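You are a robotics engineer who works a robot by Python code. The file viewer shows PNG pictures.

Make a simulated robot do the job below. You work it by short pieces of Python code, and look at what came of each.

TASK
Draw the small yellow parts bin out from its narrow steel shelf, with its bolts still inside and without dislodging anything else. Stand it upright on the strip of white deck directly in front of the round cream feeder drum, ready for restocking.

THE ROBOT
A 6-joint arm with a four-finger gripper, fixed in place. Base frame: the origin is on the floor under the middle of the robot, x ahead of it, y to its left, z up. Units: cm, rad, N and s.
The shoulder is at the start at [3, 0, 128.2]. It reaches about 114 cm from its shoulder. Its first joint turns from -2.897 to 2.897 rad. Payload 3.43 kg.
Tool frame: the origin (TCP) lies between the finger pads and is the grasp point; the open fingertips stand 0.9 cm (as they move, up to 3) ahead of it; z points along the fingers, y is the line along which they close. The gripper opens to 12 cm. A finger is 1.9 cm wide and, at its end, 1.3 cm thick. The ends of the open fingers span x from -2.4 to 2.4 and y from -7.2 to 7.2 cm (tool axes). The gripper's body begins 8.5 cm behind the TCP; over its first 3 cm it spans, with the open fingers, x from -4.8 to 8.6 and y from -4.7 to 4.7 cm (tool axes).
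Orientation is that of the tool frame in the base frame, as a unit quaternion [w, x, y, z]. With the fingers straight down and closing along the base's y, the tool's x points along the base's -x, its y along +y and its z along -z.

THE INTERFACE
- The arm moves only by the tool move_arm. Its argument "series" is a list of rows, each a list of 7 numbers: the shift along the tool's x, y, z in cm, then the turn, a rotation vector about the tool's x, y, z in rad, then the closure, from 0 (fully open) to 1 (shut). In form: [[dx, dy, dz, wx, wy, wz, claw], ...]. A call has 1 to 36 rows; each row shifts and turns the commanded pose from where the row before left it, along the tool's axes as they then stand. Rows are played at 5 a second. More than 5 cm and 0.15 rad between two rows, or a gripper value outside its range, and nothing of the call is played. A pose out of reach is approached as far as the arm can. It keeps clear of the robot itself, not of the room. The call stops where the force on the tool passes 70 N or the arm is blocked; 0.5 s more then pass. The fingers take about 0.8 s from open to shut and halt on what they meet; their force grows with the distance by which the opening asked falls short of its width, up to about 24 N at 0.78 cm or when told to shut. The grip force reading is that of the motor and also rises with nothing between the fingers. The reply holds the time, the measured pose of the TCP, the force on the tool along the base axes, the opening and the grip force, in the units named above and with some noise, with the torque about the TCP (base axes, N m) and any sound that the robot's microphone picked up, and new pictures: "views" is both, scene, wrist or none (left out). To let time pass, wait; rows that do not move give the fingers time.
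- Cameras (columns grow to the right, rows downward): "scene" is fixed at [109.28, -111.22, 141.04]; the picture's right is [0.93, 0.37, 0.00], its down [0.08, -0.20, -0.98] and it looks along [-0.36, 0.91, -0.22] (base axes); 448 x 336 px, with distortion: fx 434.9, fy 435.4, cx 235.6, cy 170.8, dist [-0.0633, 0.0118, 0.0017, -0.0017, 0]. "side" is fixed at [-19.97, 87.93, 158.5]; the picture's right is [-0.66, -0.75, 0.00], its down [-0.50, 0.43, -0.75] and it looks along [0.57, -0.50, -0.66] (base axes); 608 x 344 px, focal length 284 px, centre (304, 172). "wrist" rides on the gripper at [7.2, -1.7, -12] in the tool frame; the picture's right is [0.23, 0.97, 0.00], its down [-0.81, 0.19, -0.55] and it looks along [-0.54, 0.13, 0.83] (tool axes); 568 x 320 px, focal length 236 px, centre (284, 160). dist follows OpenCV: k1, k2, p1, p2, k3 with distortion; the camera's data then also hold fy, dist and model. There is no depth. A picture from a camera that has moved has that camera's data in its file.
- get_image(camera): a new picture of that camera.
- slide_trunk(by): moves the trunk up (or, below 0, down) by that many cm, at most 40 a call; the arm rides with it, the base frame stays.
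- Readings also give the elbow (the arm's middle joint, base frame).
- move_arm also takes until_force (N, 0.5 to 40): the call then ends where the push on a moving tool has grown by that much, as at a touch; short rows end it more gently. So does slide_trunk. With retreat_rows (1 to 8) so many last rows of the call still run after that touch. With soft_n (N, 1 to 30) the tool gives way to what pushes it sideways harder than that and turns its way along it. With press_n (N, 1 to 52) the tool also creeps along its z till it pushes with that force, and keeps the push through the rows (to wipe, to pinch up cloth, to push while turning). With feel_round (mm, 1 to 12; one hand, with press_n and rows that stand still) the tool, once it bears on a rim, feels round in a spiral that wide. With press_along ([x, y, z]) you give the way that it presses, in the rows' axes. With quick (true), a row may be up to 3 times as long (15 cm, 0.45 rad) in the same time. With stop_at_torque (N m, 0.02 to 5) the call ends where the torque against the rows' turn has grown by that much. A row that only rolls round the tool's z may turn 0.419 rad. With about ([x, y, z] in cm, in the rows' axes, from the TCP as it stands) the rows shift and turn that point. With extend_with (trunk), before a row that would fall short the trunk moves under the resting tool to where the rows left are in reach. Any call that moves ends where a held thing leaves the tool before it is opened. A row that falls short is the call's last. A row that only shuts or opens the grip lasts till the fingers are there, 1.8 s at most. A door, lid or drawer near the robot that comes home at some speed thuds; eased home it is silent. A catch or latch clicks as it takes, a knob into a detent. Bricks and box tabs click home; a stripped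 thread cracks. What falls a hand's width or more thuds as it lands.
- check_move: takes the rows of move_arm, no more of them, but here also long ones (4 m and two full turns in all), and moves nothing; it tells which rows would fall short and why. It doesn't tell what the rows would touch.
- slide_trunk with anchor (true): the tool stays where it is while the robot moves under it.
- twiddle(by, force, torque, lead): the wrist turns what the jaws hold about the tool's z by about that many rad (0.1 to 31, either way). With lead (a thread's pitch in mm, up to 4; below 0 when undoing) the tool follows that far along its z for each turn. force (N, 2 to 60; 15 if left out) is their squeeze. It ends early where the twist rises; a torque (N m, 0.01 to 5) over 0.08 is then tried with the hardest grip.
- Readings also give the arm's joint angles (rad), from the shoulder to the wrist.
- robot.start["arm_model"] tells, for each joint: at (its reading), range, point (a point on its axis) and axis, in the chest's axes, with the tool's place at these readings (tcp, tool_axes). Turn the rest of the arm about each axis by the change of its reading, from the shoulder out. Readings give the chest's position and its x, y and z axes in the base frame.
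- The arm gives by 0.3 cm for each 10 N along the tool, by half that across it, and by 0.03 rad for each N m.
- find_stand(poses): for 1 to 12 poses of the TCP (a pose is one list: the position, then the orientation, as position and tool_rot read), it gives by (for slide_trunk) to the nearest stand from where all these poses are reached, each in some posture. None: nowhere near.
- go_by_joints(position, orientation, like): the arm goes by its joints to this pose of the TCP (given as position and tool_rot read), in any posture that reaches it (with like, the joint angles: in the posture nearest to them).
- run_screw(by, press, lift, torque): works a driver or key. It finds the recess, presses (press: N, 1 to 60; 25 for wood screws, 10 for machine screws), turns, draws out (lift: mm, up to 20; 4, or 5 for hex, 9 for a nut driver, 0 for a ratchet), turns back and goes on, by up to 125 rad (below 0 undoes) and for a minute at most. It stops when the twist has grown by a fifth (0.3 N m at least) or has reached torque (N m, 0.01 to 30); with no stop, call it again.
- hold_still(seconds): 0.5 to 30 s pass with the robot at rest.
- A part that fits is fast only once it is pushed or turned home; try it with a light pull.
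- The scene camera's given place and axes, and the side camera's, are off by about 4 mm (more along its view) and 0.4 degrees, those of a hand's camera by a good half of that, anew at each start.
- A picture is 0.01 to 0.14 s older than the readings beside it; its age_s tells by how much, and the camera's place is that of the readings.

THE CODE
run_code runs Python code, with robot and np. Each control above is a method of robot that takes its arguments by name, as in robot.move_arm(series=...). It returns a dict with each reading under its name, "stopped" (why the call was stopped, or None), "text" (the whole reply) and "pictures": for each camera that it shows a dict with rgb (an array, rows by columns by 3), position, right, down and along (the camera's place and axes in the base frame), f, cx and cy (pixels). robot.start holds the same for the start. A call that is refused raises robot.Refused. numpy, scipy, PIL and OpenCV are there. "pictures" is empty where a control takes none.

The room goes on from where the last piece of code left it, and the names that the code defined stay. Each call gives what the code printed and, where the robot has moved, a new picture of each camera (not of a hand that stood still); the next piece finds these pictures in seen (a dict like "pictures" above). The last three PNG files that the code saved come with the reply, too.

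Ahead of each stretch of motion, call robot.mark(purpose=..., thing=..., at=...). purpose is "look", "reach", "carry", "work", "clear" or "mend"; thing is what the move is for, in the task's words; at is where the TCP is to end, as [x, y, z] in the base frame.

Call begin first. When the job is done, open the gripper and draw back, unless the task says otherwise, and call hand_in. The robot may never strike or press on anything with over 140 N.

Request:
begin()

```text
The code runs in /workdir/runs/start0.
clock: 0.0
position: [36.35, 29.92, 133.7]
tool_rot: [-0.001, 0.0, 1.0, -0.001]
contact_force: [-0.7, -0.3, -0.4]
ft_torque: [-0.02, 0.02, 0.03]
finger_gap: 11.95
gripper_force: 0.2
joint angles: [-0.728, -0.049, 0.0, 1.876, 0.0, 1.571, 0.728]
elbow: [1.65, -1.54, 169.54]
trunk travel left (down, up): [-26.9, 27.1]
chest position: [0.25, 0.11, 128.12]
chest axes: [[1.0, 0.0, -0.0015], [0.0, 1.0, -0.0016], [0.0015, 0.0016, 1.0]]
at 0 s; pictures: scene, wrist, side
```

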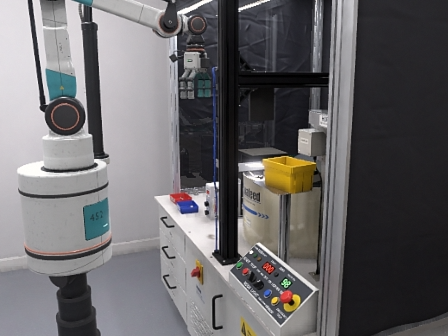

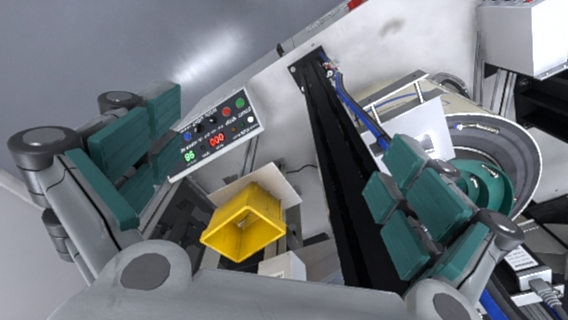

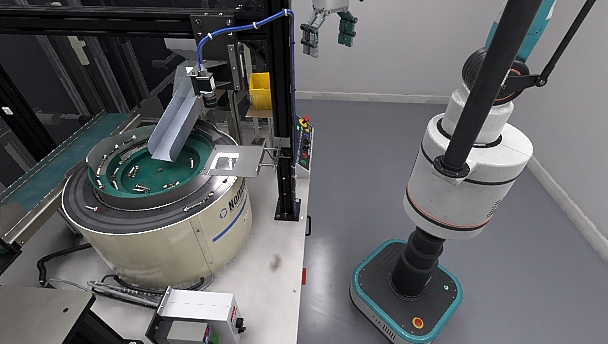

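```python
import cv2, json
from PIL import Image
s=robot.start
print(s.keys())
print(s['arm_model'])
for k,p in s['pictures'].items():
    print(k,{a:b for a,b in p.items() if a!='rgb'})
    im=Image.fromarray(p['rgb'])
    im.resize((im.width*3,im.height*3),Image.LANCZOS).save(f'{k}0.png')
```

```text
dict_keys(['stopped', 'text', 'clock', 'position', 'tool_rot', 'contact_force', 'ft_torque', 'finger_gap', 'gripper_force', 'joint angles', 'elbow', 'trunk travel left (down, up)', 'chest position', 'chest axes', 'pictures', 'arm_model'])
{'at': [-0.72867, -0.04922, 0.0, 1.8764, 0.00017, 1.56992, 0.72867], 'range': [[-2.86234, 2.86234], [-0.90757, 1.46608], [0.0, 0.0], [0.48869, 2.9147], [-2.86234, 2.86234], [-2.00713, 2.00713], [-3.00197, 3.00197]], 'point': [[2.84, -0.18, -17.42], [2.81, -0.21, 0.08], [2.33, -0.63, 12.54], [1.22, -1.63, 41.62], [28.56, 22.77, 30.15], [36.02, 29.43, 30.17], [36.04, 29.44, 23.67]], 'axis': [[0.0015, 0.0016, -1.0], [0.0, 0.0, 0.0], [0.0, 0.0, 0.0], [0.0, 0.0, 0.0], [0.7461, 0.6659, 0.0022], [-0.6658, 0.7461, 0.0003], [0.002, 0.0022, -1.0]], 'slides': [False, False, False, False, False, False, False], 'tcp': [36.07, 29.48, 5.87], 'tool_axes': [[-1.0, 0.0, -0.002], [0.0, 1.0, 0.0022], [0.002, 0.0022, -1.0]]}
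scene {'position': array([ 109.28, -111.22,  141.04]), 'right': array([0.9276, 0.3736, 0.    ]), 'down': array([ 0.081 , -0.2012, -0.9762]), 'along': array([-0.3647,  0.9055, -0.2169]), 'f': 434.9, 'cx': 235.6, 'cy': 170.8, 'fy': 435.4, 'dist': array([-0.0633,  0.0118,  0.0017, -0.0017,  0.    ]), 'model': 'radial', 'age_s': 0.033}
wrist {'position': array([ 29.3 ,  28.27, 145.73]), 'right': array([-2.309e-01,  9.729e-01, -9.000e-04]), 'down': array([0.8109, 0.193 , 0.5524]), 'along': array([ 0.5376,  0.1268, -0.8336]), 'f': 236.1, 'cx': 284.0, 'cy': 160.0, 'age_s': 0.018}
side {'position': array([-19.97,  87.93, 158.5 ]), 'right': array([-0.6578, -0.7532,  0.    ]), 'down': array([-0.4955,  0.4327, -0.7532]), 'along': array([ 0.5673, -0.4954, -0.6578]), 'f': 283.9, 'cx': 304.0, 'cy': 172.0, 'age_s': 0.024}
at 0 s; pictures: scene0.png, wrist0.png, side0.png
```

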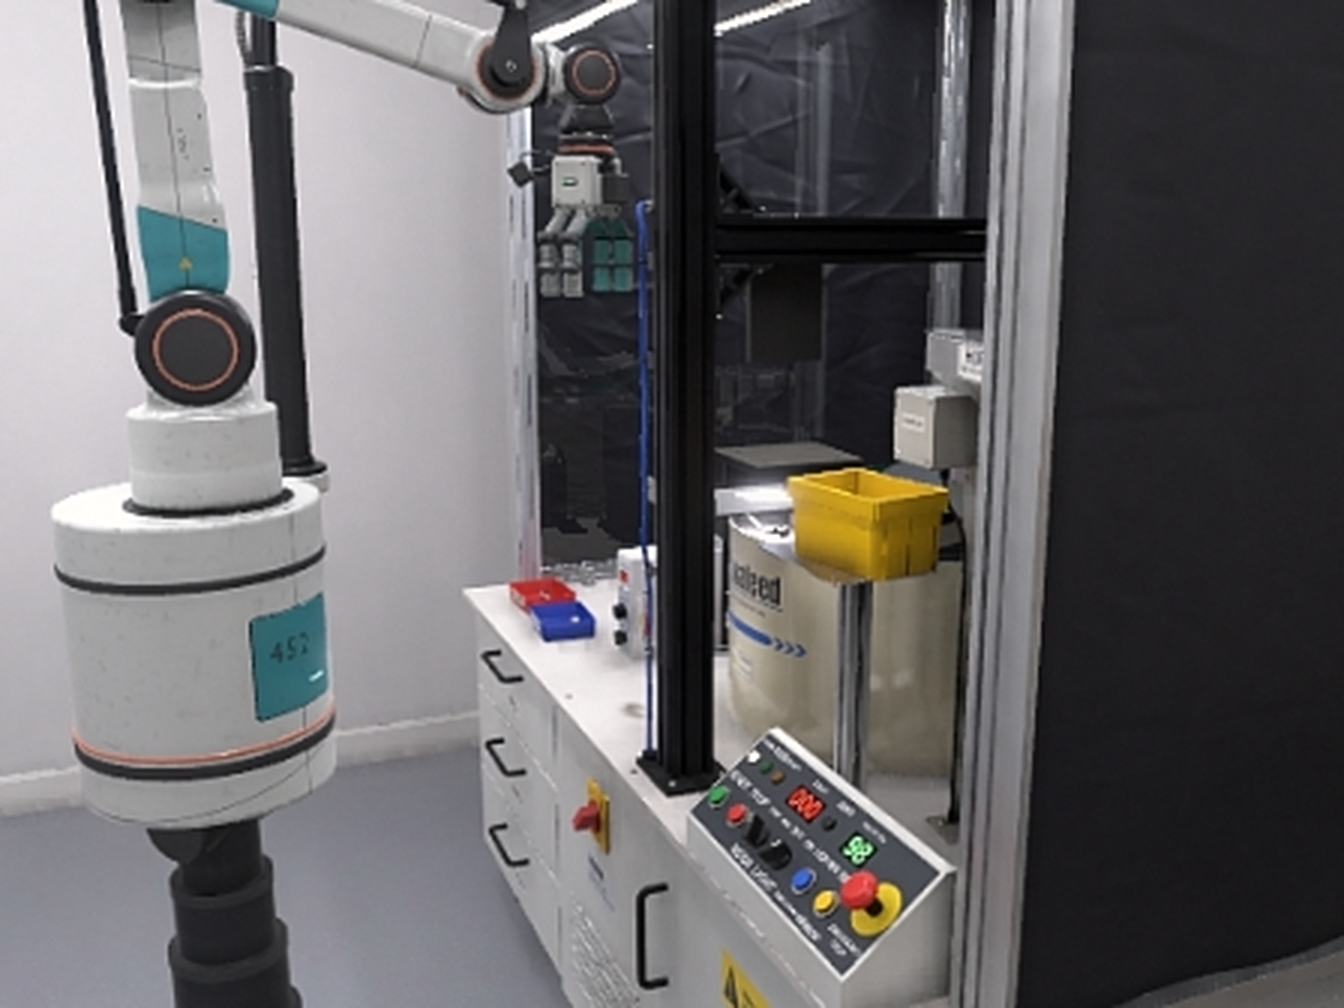

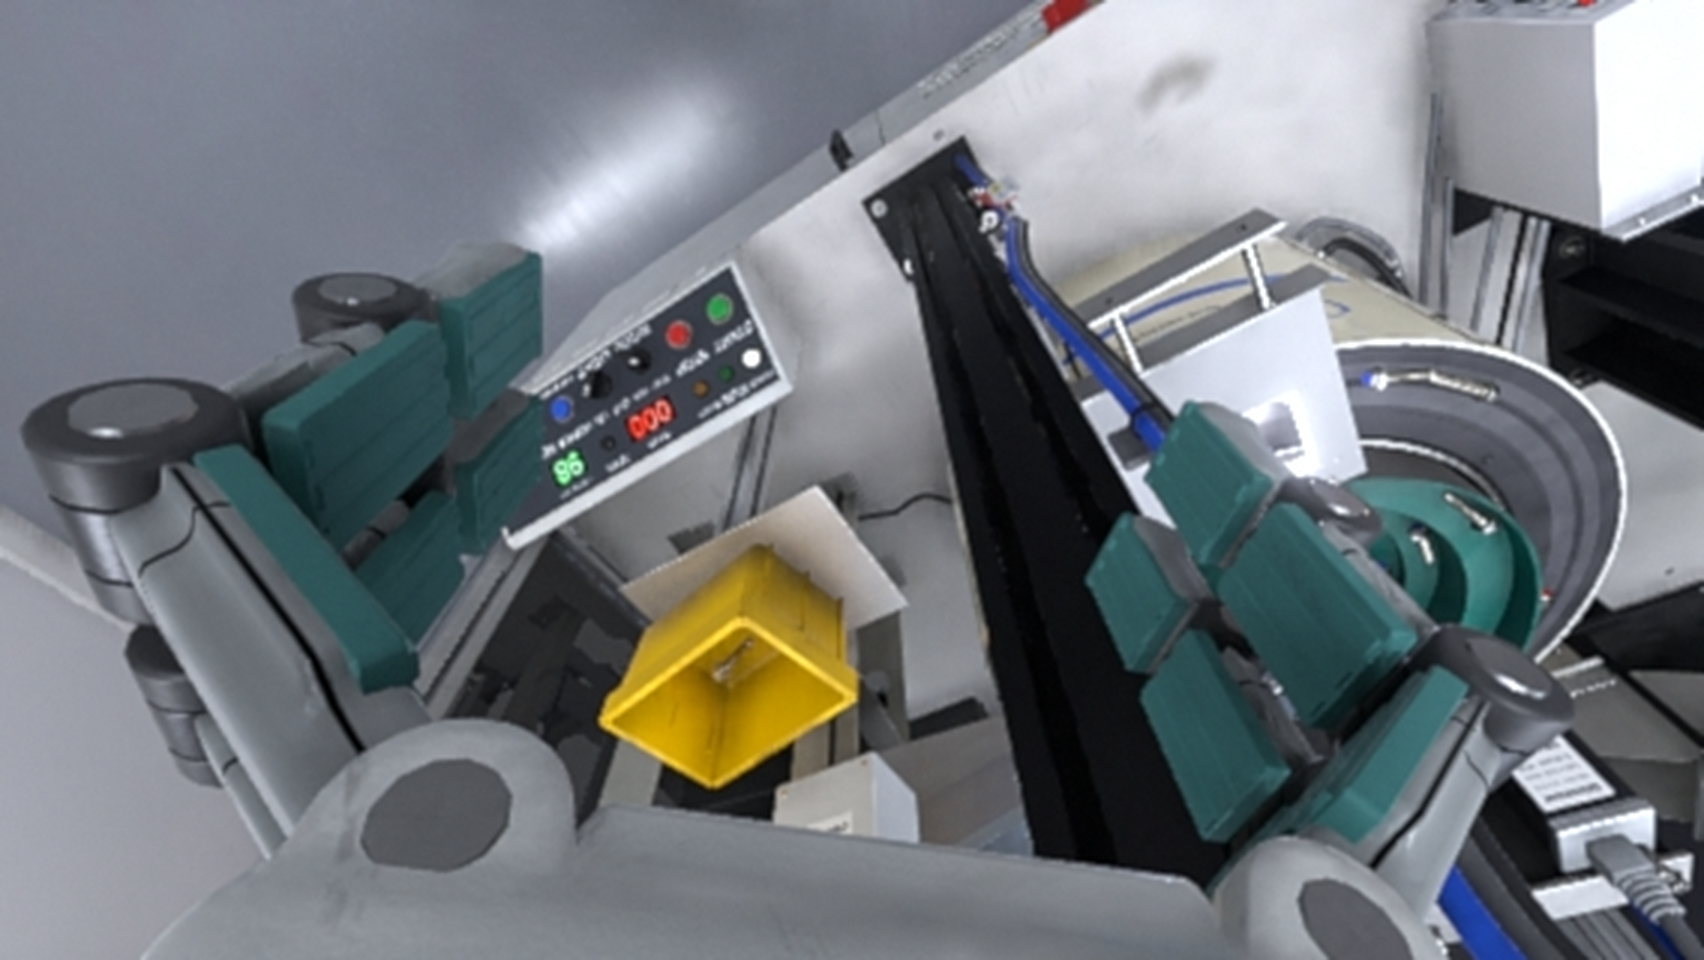

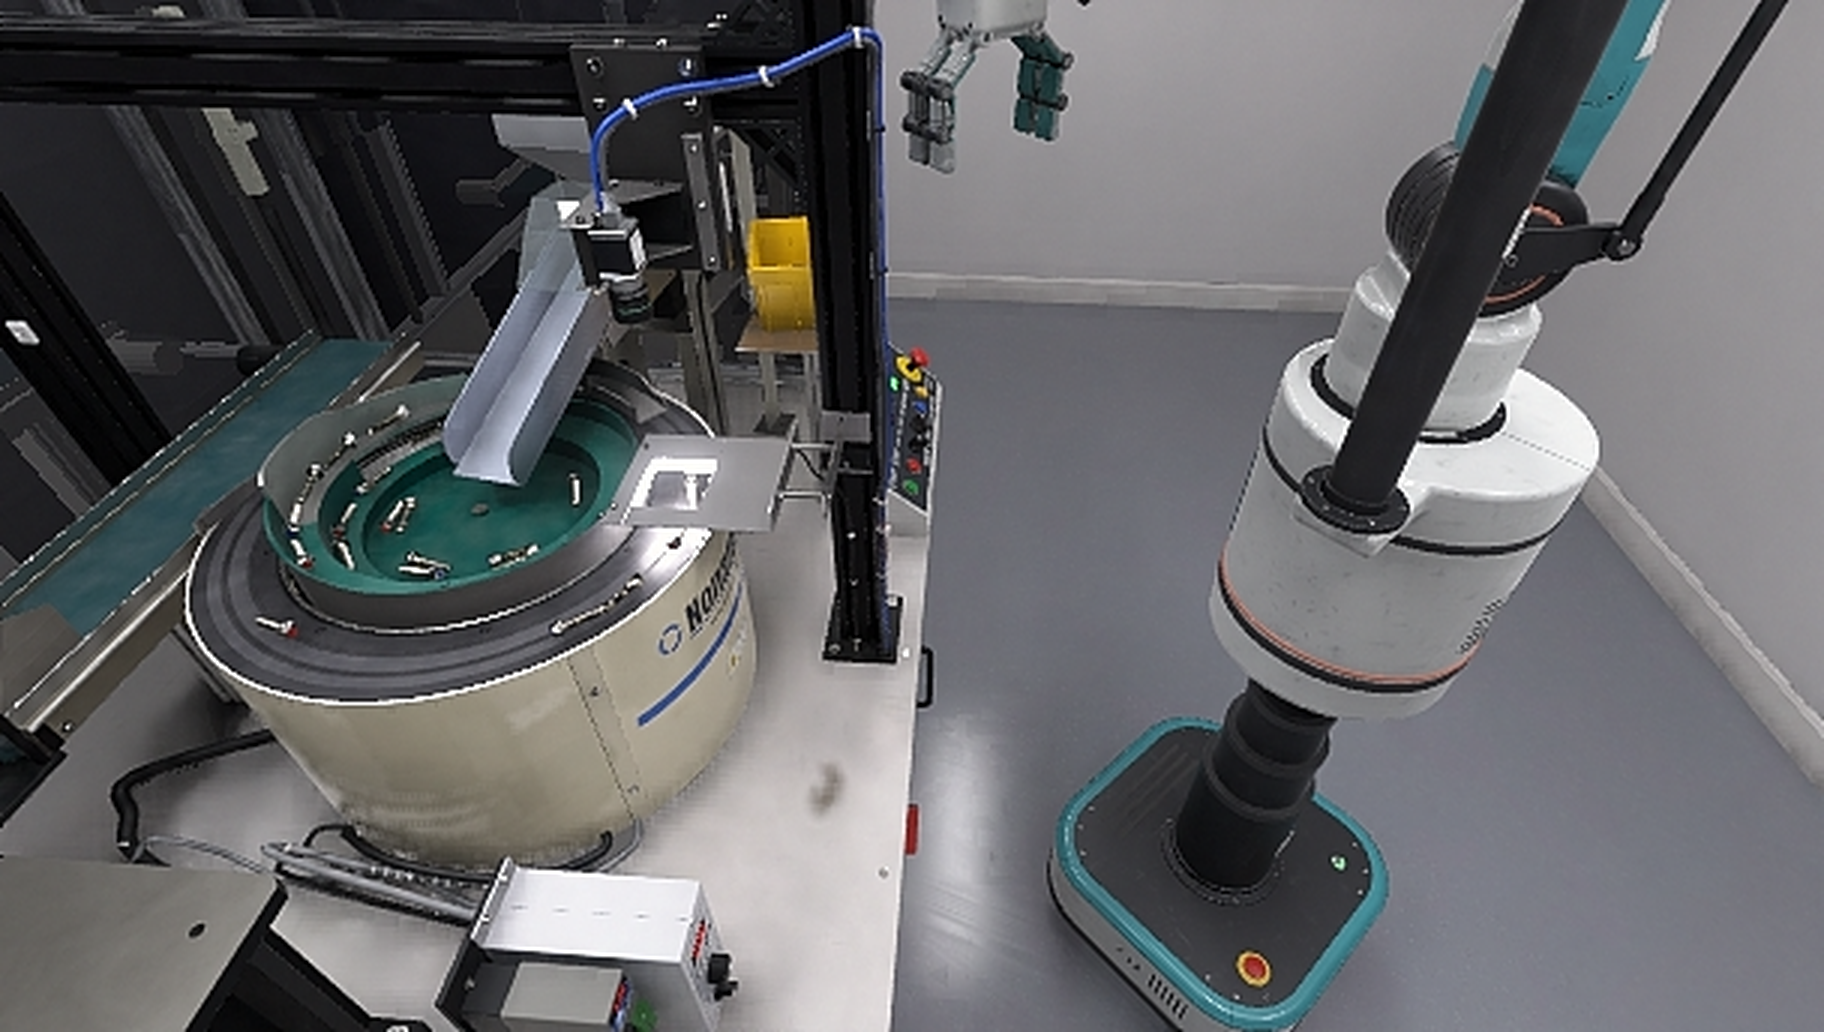

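```python
from PIL import ImageDraw
from scipy.spatial.transform import Rotation as R
def grab(cam,n=6):
    ps=[robot.get_image(camera=cam)['pictures'][cam] for _ in range(n)]
    p=dict(ps[-1]); p['rgb']=np.mean([q['rgb'].astype(float) for q in ps],0).round().astype(np.uint8)
    for k in ('position','right','down','along'):
        p[k]=np.mean([q[k] for q in ps],0)
    return p
def ray(p,u,v):
    fy=p.get('fy',p['f'])
    if 'dist' in p and p['dist'] is not None:
        K=np.array([[p['f'],0,p['cx']],[0,fy,p['cy']],[0,0,1]])
        x,y=cv2.undistortPoints(np.array([[[u,v]]],float),K,np.array(p['dist'],float))[0,0]
    else: x,y=(u-p['cx'])/p['f'],(v-p['cy'])/fy
    d=x*np.array(p['right'])+y*np.array(p['down'])+np.array(p['along'])
    return np.array(p['position'],float),d/np.linalg.norm(d)
def proj(p,X):
    X=np.atleast_2d(np.array(X,float))-p['position']
    c=np.stack([X@p['right'],X@p['down'],X@p['along']],1)
    x,y=c[:,0]/c[:,2],c[:,1]/c[:,2]
    if 'dist' in p and p['dist'] is not None:
        k1,k2,p1,p2,k3=p['dist']; r2=x*x+y*y; g=1+k1*r2+k2*r2**2+k3*r2**3
        x,y=x*g+2*p1*x*y+p2*(r2+2*x*x), y*g+p1*(r2+2*y*y)+2*p2*x*y
    return np.stack([p['cx']+p['f']*x,p['cy']+p.get('fy',p['f'])*y],1)
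def tri(*obs):
    A=np.zeros((3,3));b=np.zeros(3)
    for p,u,v in obs:
        o,d=ray(p,u,v);M=np.eye(3)-np.outer(d,d);A+=M;b+=M@o
    X=np.linalg.solve(A,b)
    return X.round(1),[ (proj(p,X)[0]-[u,v]).round(1).tolist() for p,u,v in obs]
def onz(p,u,v,z):
    o,d=ray(p,u,v);return (o+d*(z-o[2])/d[2]).round(1)
def crop(p,box,sc,name,gamma=1.0,step=10,lines=None,pts=None):
    x0,y0,x1,y1=box
    a=(255*(p['rgb'][y0:y1,x0:x1]/255.)**gamma).astype(np.uint8)
    im=Image.fromarray(a).resize(((x1-x0)*sc,(y1-y0)*sc),Image.BICUBIC)
    d=ImageDraw.Draw(im)
    T=lambda u,v:((u-x0+.5)*sc,(v-y0+.5)*sc)
    for x in range(-(-x0//step)*step,x1,step):
        X=T(x,0)[0]; d.line([(X,0),(X,8)],fill=(255,0,255)); d.text((X+2,8),str(x),fill=(255,0,255))
        for y in range(-(-y0//step)*step,y1,step):
            X,Y=T(x,y); d.ellipse([X-1,Y-1,X+1,Y+1],fill=(255,0,255))
    for y in range(-(-y0//step)*step,y1,step):
        Y=T(0,y)[1]; d.line([(0,Y),(8,Y)],fill=(255,0,255)); d.text((10,Y-5),str(y),fill=(255,0,255))
    for L in (lines or []):
        uv=proj(p,L); d.line([T(*q) for q in uv],fill=(0,255,255),width=1)
    for P in (pts or []):
        X,Y=T(*proj(p,P)[0]); d.ellipse([X-3,Y-3,X+3,Y+3],outline=(255,0,0))
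    im.save(name)
S0,W0,D0=grab('scene'),grab('wrist'),grab('side')
crop(S0,(230,95,345,215),9,'a.png',0.75)
crop(W0,(185,150,320,290),8,'b.png',0.85)
crop(D0,(220,40,320,160),9,'c.png',0.75)
```

```text
at 0 s; pictures: a.png, b.png, c.png
```

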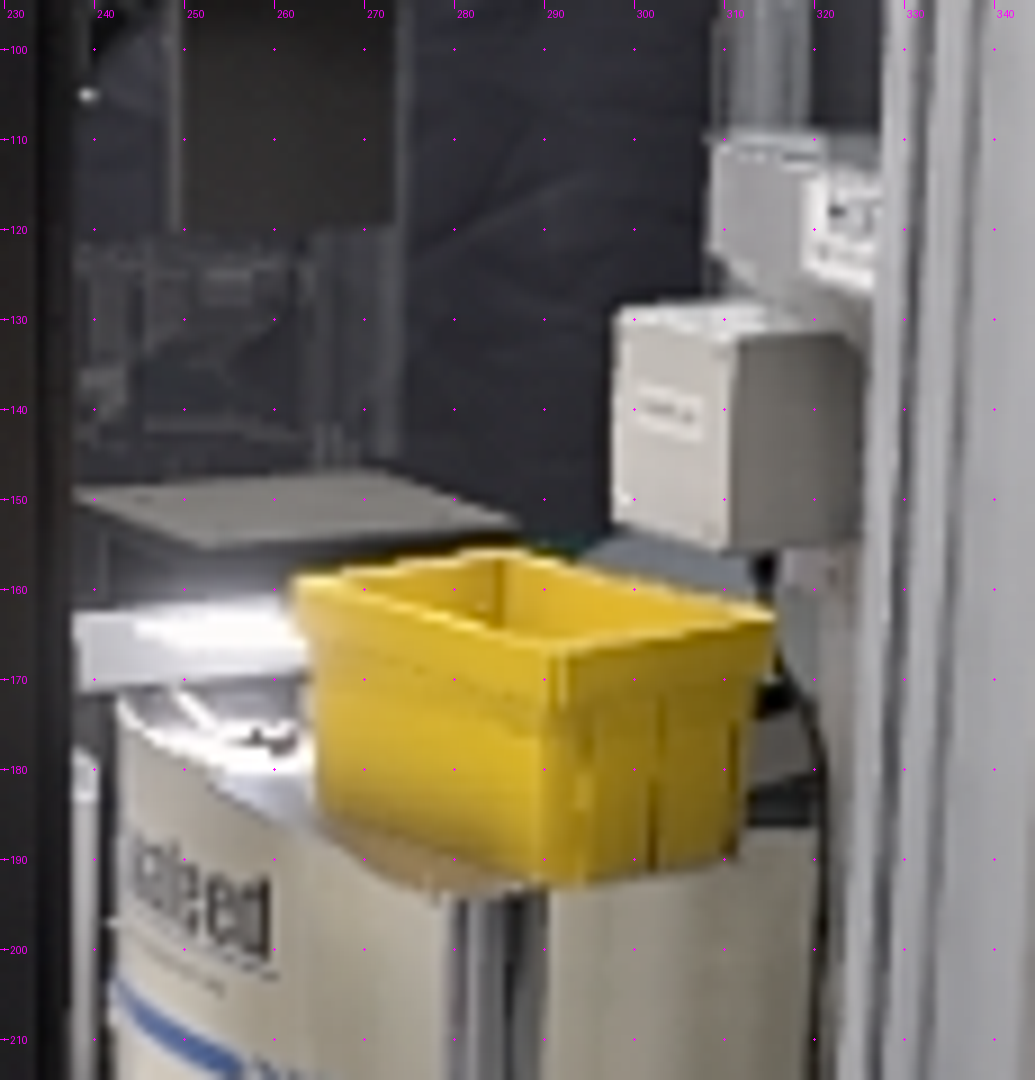

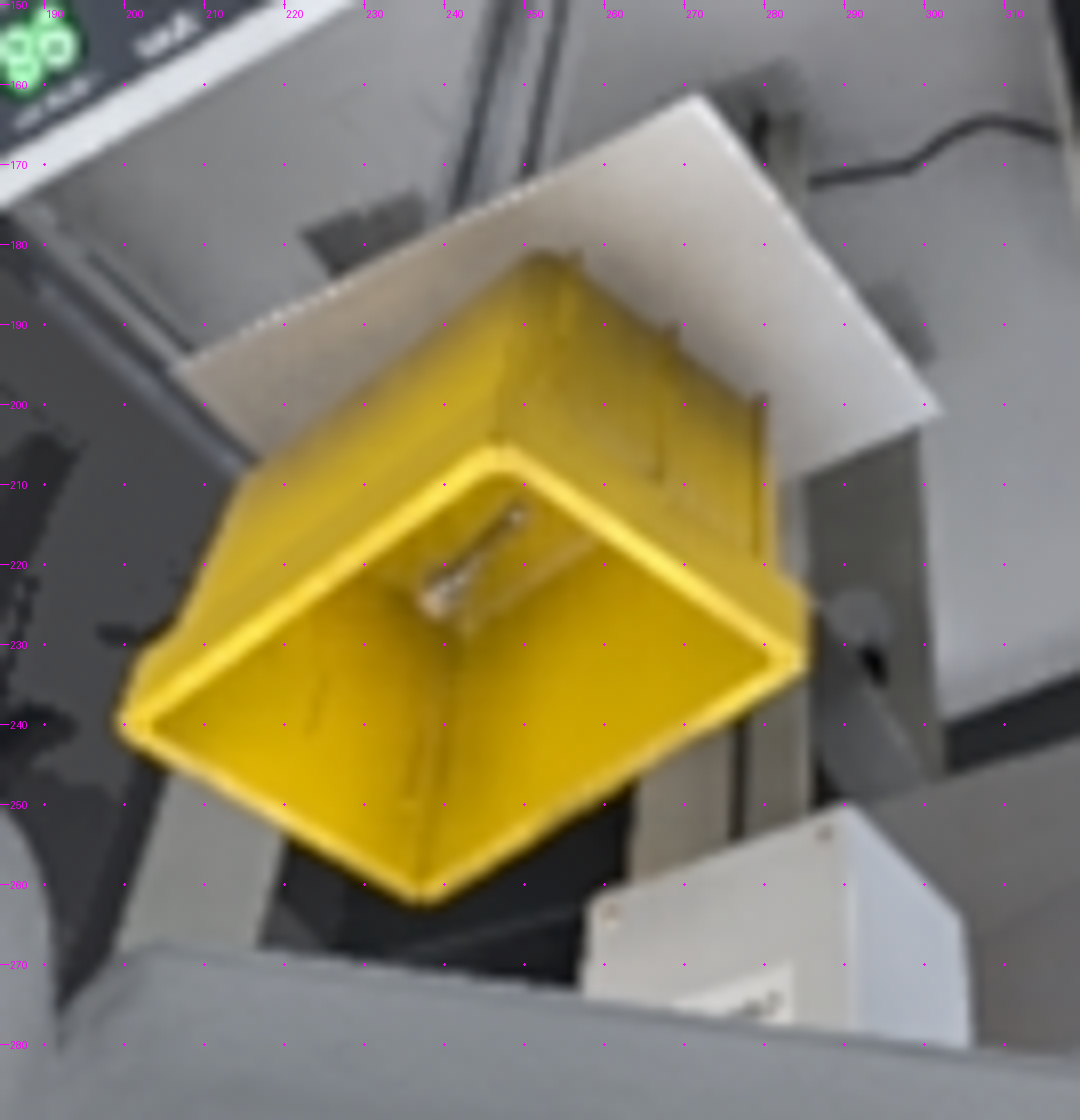

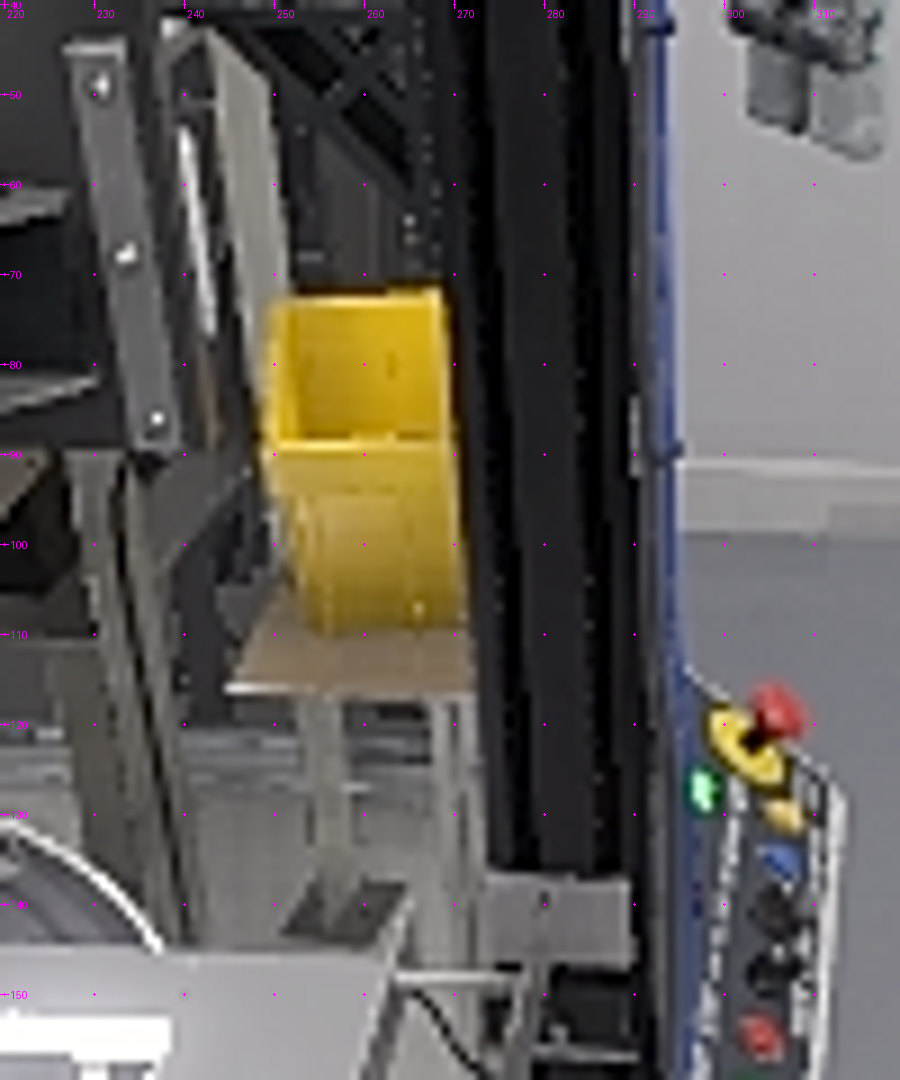

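```python
rim={}
for n,w,s_,d in [('A',(247,205),(262,158.7),(269.5,89)),('B',(285.5,232),(285,155.3),(249,89)),('C',(237,263),(316,162.7),(249.5,72.3)),('D',(198.5,240),(291.5,166.5),(268.5,71.7))]:
    rim[n]=tri((W0,*w),(S0,*s_),(D0,*d)); print(n,rim[n], tri((W0,*w),(S0,*s_)))
print('shelf back-left',tri((W0,302.5,201),(D0,244.5,116)))
print('bin bottom A',tri((W0,252,180.5),(S0,265,185)))
print('shelf front right',tri((W0,206,195.7),(S0,278,194.5)))
print('box',tri((W0,290.5,250),(S0,297.7,152.5)),tri((W0,258,262),(S0,310.5,156)))
crop(S0,(160,170,330,336),6,'a.png',0.8)
crop(W0,(150,0,400,200),5,'b.png',0.8)
crop(D0,(200,100,330,344),5,'c.png',0.8)
```

```text
A (array([ 63.2,  30.1, 112.1]), [[6.3, 2.1], [2.5, 0.8], [4.8, -0.6]]) (array([ 62.6,  28.8, 112.5]), [[0.1, 0.4], [-0.2, 0.2]])
B (array([ 68.4,  37.9, 112.6]), [[0.1, -0.1], [-0.1, 0.2], [-0.1, -0.2]]) (array([ 68.4,  37.8, 112.6]), [[0.0, 0.1], [-0.1, 0.1]])
C (array([ 81.5,  29.2, 112.6]), [[-0.0, -0.7], [0.1, -0.2], [-0.1, -0.2]]) (array([ 81.5,  29.2, 112.6]), [[-0.0, -0.5], [0.2, -0.3]])
D (array([ 76. ,  21.3, 112.4]), [[5.9, 2.0], [2.5, 0.1], [4.4, -0.0]]) (array([ 75.4,  20. , 112.5]), [[0.0, 0.3], [-0.1, 0.1]])
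shelf back-left (array([ 67.4,  41.9, 103.1]), [[-0.0, -0.1], [-0.1, -0.1]])
bin bottom A (array([ 63.9,  28.9, 103.3]), [[0.0, 0.1], [-0.1, 0.1]])
shelf front right (array([ 71.4,  18.9, 103.1]), [[0.2, 0.8], [-0.5, 0.4]])
box (array([ 72.5,  39.9, 113.6]), [[-0.0, -0.2], [0.1, -0.1]]) (array([ 78.5,  33.8, 113.7]), [[0.0, 0.2], [-0.1, 0.1]])
at 0 s; pictures: a.png, b.png, c.png
```

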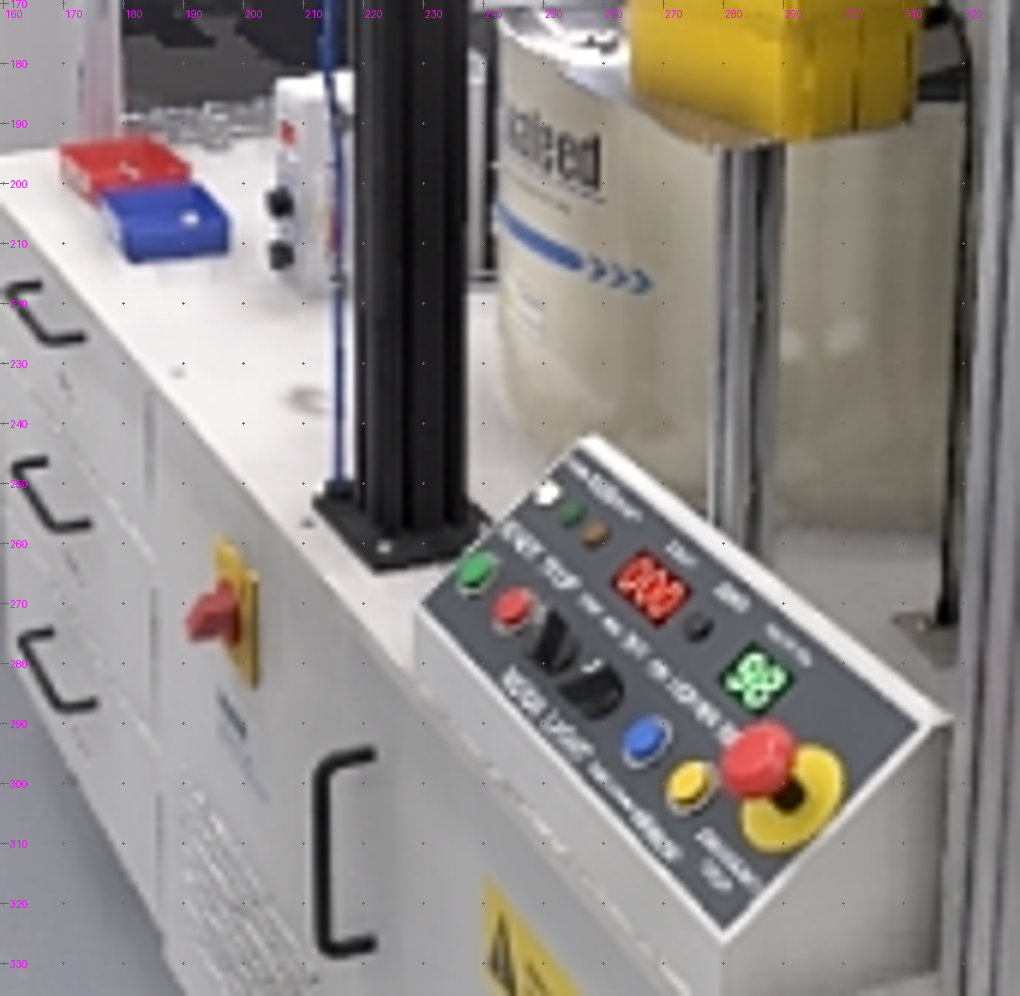

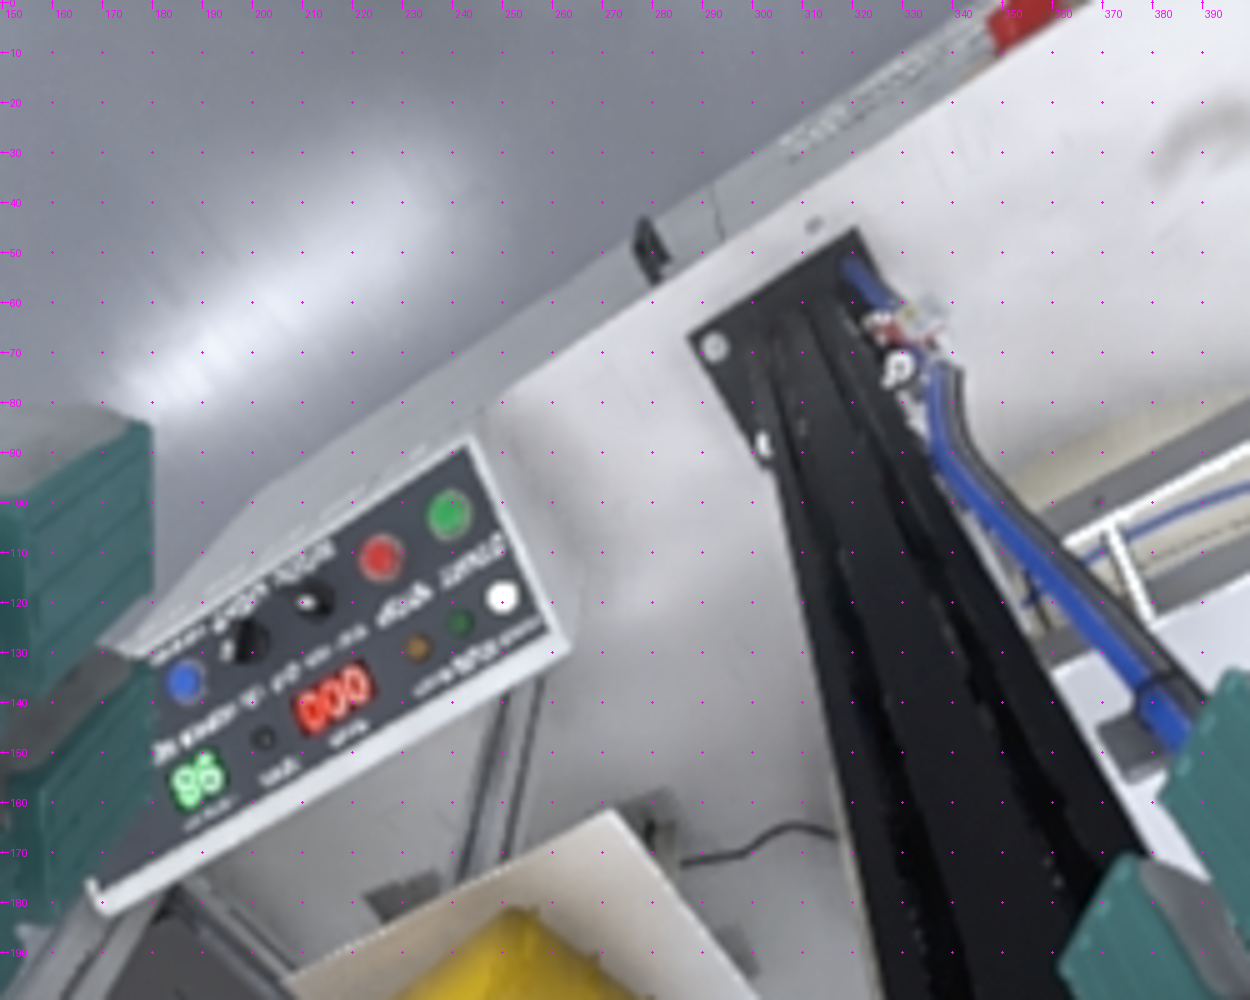

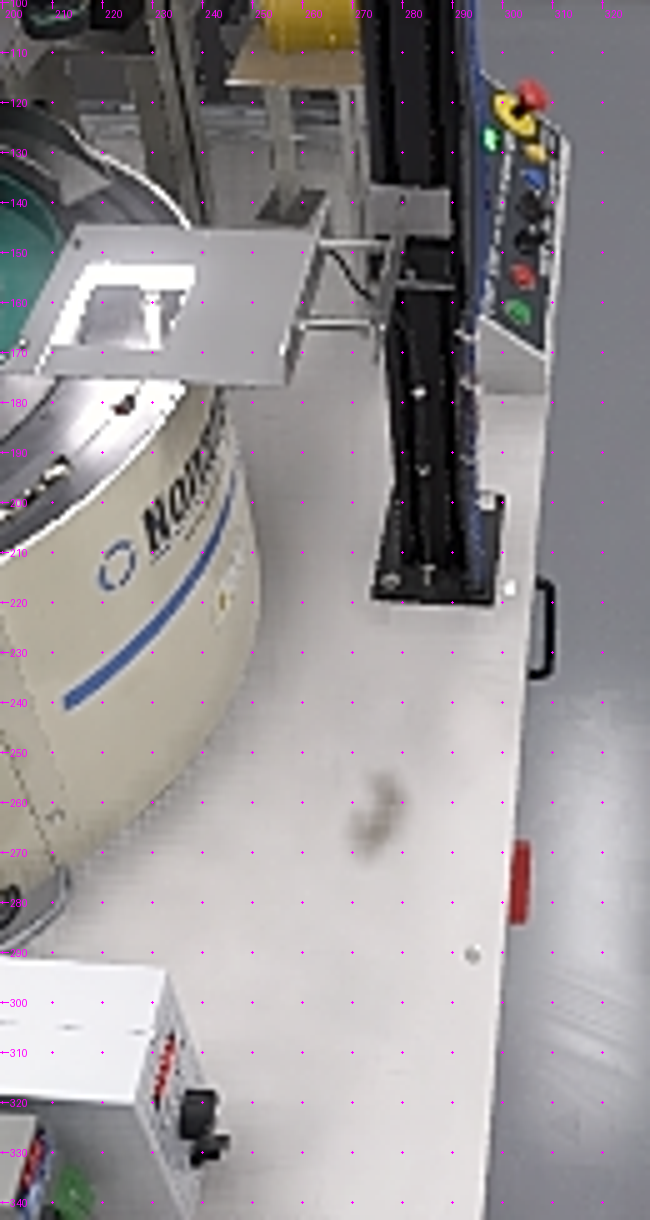

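```python
print('deck screw',tri((W0,312.3,44.5),(S0,210.7,256.5),(D0,301.5,217)))
print('deck screw2',tri((S0,189,231.5),(D0,294,290.5)))
print('stain',tri((W0,391,27),(S0,210.5,236),(D0,275,262)))
print('foot FL',tri((W0,321,45),(S0,211.5,252.5),(D0,298.3,220)))
print('foot FR',tri((W0,286.7,67),(S0,221.5,263.5),(D0,300.5,198.5)))
print('green',tri((W0,239.3,102.3),(S0,238.5,264.5),(D0,303,162)))
print('red',tri((W0,225.7,111),(S0,244.7,270.7),(D0,304,154.5)))
print('blue',tri((W0,186.5,136),(S0,267,292.5),(D0,306.3,135)))
print('estop',tri((S0,285,295.5),(D0,306,118.3)))
print('panel top L',tri((W0,264,129.5),(S0,258.5,241.7)))
print('panel top R',tri((W0,170.5,182.5),(S0,318.5,289.5)))
crop(W0,(340,0,568,230),5,'a.png',0.8)
crop(D0,(40,0,320,200),5,'b.png',0.6)
crop(S0,(190,0,370,180),6,'c.png',0.55)
```

```text
deck screw (array([37.5, 39. , 68.1]), [[0.4, 1.1], [-0.6, 0.2], [0.2, -0.1]])
deck screw2 (array([15.8, 61.3, 68.2]), [[-0.4, 0.1], [-0.5, -0.2]])
stain (array([27.9, 59.5, 68.3]), [[0.3, 1.1], [-0.3, 0.1], [0.5, 0.1]])
foot FL (array([36.8, 41.4, 68.8]), [[0.4, 0.6], [-0.5, 0.2], [0.0, -0.2]])
foot FR (array([45.2, 33. , 68.9]), [[0.4, 0.5], [-0.3, 0.2], [0.2, -0.1]])
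green (array([57.1, 20.9, 75.6]), [[0.8, 0.4], [-0.1, 0.3], [0.4, -0.2]])
red (array([60.9, 17.1, 75.7]), [[0.4, 0.5], [-0.1, 0.1], [0.3, -0.0]])
blue (array([72.7,  5.2, 75.7]), [[0.5, 0.3], [-0.2, 0.2], [0.2, -0.1]])
estop (array([80.3, -1.2, 79.6]), [[0.4, -0.2], [0.2, 0.1]])
panel top L (array([61.4, 29.7, 81.6]), [[0.1, 0.2], [-0.2, 0.1]])
panel top R (array([89.1,  1.8, 81.6]), [[0.1, 0.2], [-0.3, 0.2]])
at 0 s; pictures: a.png, b.png, c.png
```

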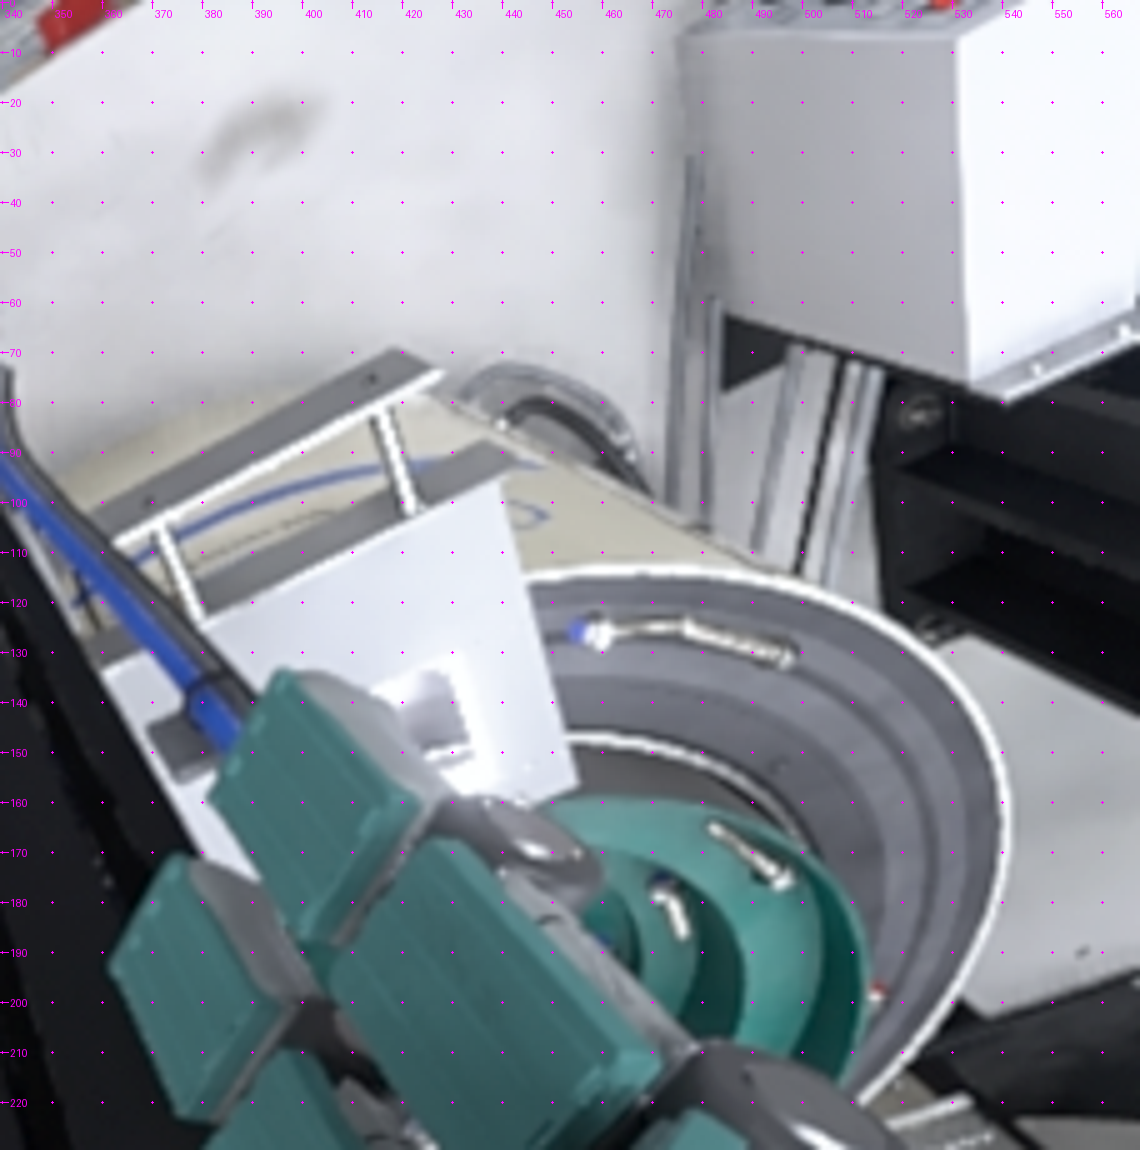

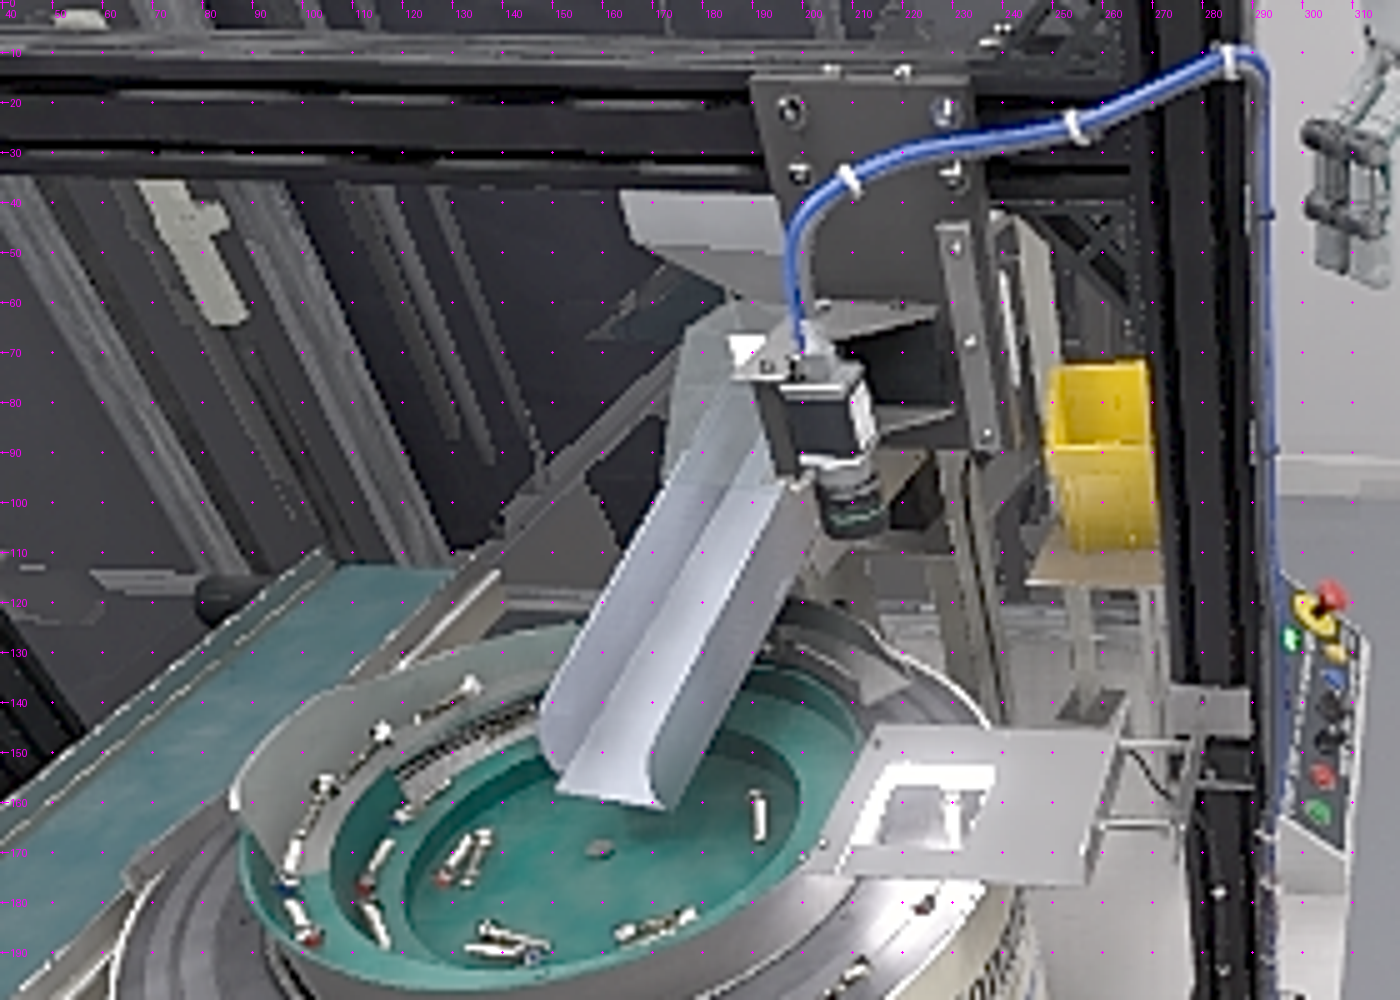

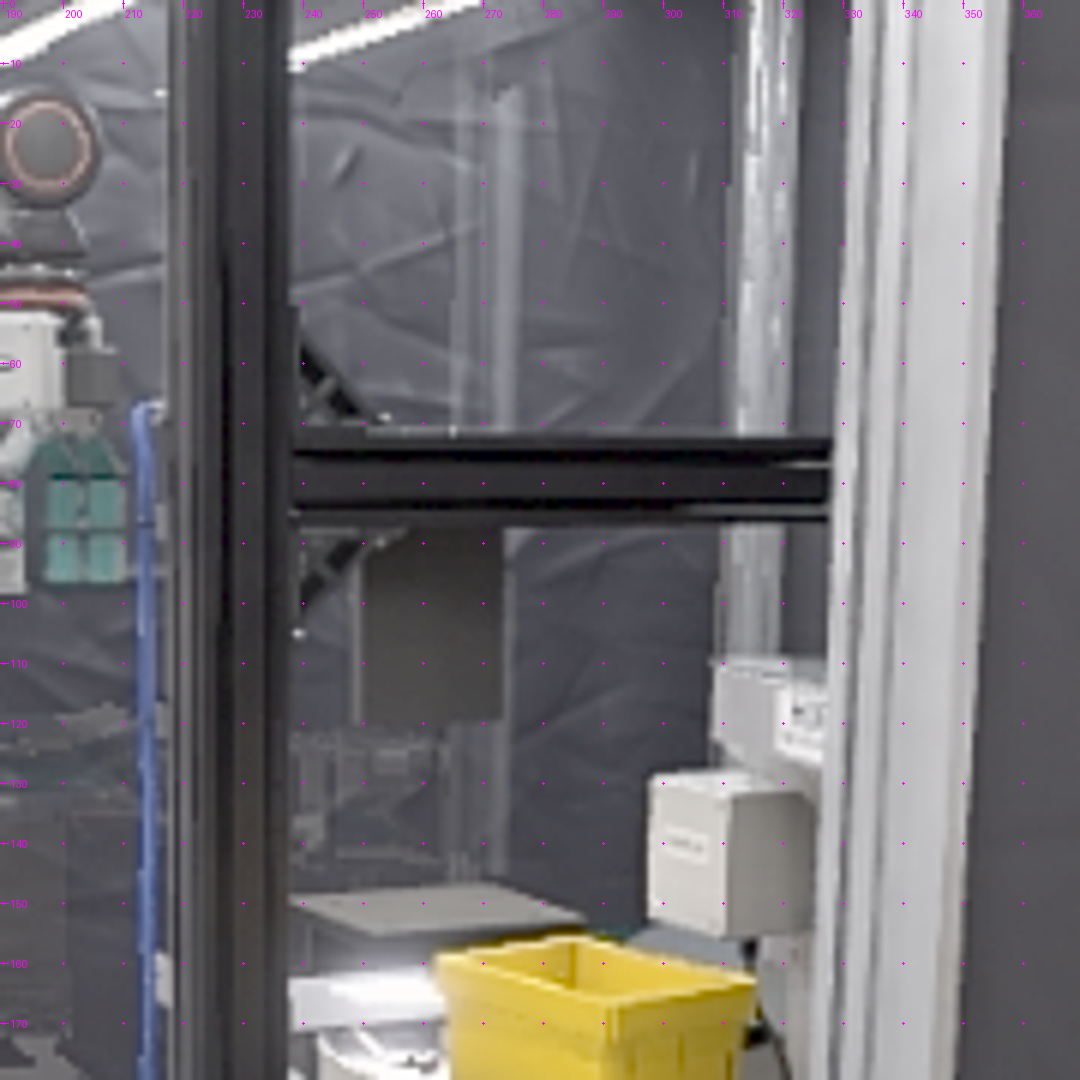

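```python
c45=np.sqrt(.5)
M=np.array([[c45,-c45,0],[c45,c45,0],[0,0,1]])  # machine->base
toM=lambda X:(np.array(X,float)@M).round(1)
toB=lambda X:np.array(X,float)@M.T
def t2(*o):
    X,e=tri(*o);return toM(X),e
print('plate FL',t2((W0,439,95.5),(D0,256.5,176.3)))
print('plate BL',t2((W0,455.5,156.5),(D0,200,174)))
print('bracket tip',t2((W0,428,74),(D0,274.5,172)))
print('ctrl top FR',t2((W0,531,7),(D0,232.5,293.5)))
print('ctrl top BR',t2((W0,533.5,76),(D0,171.5,289)))
print('ctrl foot',toM(onz(W0,475,7,68.2)))
for uv in [(308.5,182),(304,250),(296,340)]: print('edge',toM(onz(D0,*uv,68.2)))
for uv in [(251.7,215),(249,235),(240,250),(225,264),(210,273)]: print('drum foot',toM(onz(D0,*uv,68.2)))
for uv in [(206,195.7),(271.5,161),(302.5,201)]: print('shelf',toM(onz(W0,*uv,103.1)))
from scipy.optimize import least_squares
pw=[(446,114.5),(470,113.2),(500,117),(525,130),(538,150),(541,165),(537,187),(525,207),(513,219)]
pd=[(62.5,198),(66,213),(80,228),(100,233.7),(130,234),(160,228),(190,216),(215,197),(232,180),(237,144),(225,134)]
def res(q):
    o=[]
    for P,L in((W0,pw),(D0,pd)):
        for uv in L:
            a,d=ray(P,*uv);X=(a+d*(q[3]-a[2])/d[2])@M;o.append(np.hypot(X[0]-q[0],X[1]-q[1])-q[2])
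    return o
r=least_squares(res,[100,15,30,100],loss='soft_l1');print(r.x,np.round(r.fun,1))
def ortho(p,z,name,ur=(40,130),vr=(-70,70),sc=8):
    U,V=np.meshgrid(np.arange(ur[1],ur[0],-1/sc),np.arange(vr[1],vr[0],-1/sc),indexing='ij')
    X=toB(np.stack([U,V,np.full_like(U,z)],-1).reshape(-1,3))
    uv=proj(p,X).reshape(U.shape+(2,)).astype(np.float32)
    im=Image.fromarray(cv2.remap(p['rgb'],uv[...,0],uv[...,1],cv2.INTER_CUBIC));d=ImageDraw.Draw(im)
    for u in range(ur[0],ur[1],10):
        d.text((0,(ur[1]-u)*sc),str(u),fill=(255,0,255))
        for v in range(vr[0],vr[1],10):
            x,y=(vr[1]-v)*sc,(ur[1]-u)*sc;d.ellipse([x-1,y-1,x+1,y+1],fill=(255,0,255))
    for v in range(vr[0],vr[1],10): d.text(((vr[1]-v)*sc,0),str(v),fill=(255,0,255))
    im.save(name)
ortho(D0,68.2,'a.png');ortho(W0,68.2,'b.png');ortho(W0,112.5,'c.png',(50,90),(-50,10),16)
```

```text
plate FL (array([ 66.5,  15.9, 103.5]), [[-1.0, -3.5], [-1.9, -1.1]])
plate BL (array([ 82.8,  16.1, 103.3]), [[-0.2, -0.6], [-0.4, -0.3]])
bracket tip (array([ 61.3,  14.8, 104.4]), [[-0.8, -3.2], [-1.7, -0.8]])
ctrl top FR (array([68.7, 43.1, 86.6]), [[0.1, 1.0], [0.7, 0.3]])
ctrl top BR (array([84.9, 43.1, 86.8]), [[0.0, 0.2], [0.2, 0.1]])
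ctrl foot [68.9 43.6 68.2]
edge [ 52.5 -19.9  68.2]
edge [52.1 16.6 68.2]
edge [52.4 46.7 68.2]
drum foot [74.7  1.5 68.2]
drum foot [73.7 11.5 68.2]
drum foot [75.5 18.2 68.2]
drum foot [79.5 24.3 68.2]
drum foot [83.7 27.9 68.2]
shelf [ 63.7 -37.  103.1]
shelf [ 63.6 -18.  103.1]
shelf [ 77.4 -18.1 103.1]
[100.57310411   8.76802101  26.55511548  98.65123013] [ 0.3  0.1  0.1 -0.1 -0.3 -0.2  0.1  0.2  0.  -0.4 -0.3  0.3  0.3  0.2
  0.1  0.  -0.8 -0.3  0.4 -0.1]
at 0 s; pictures: a.png, b.png, c.png
```

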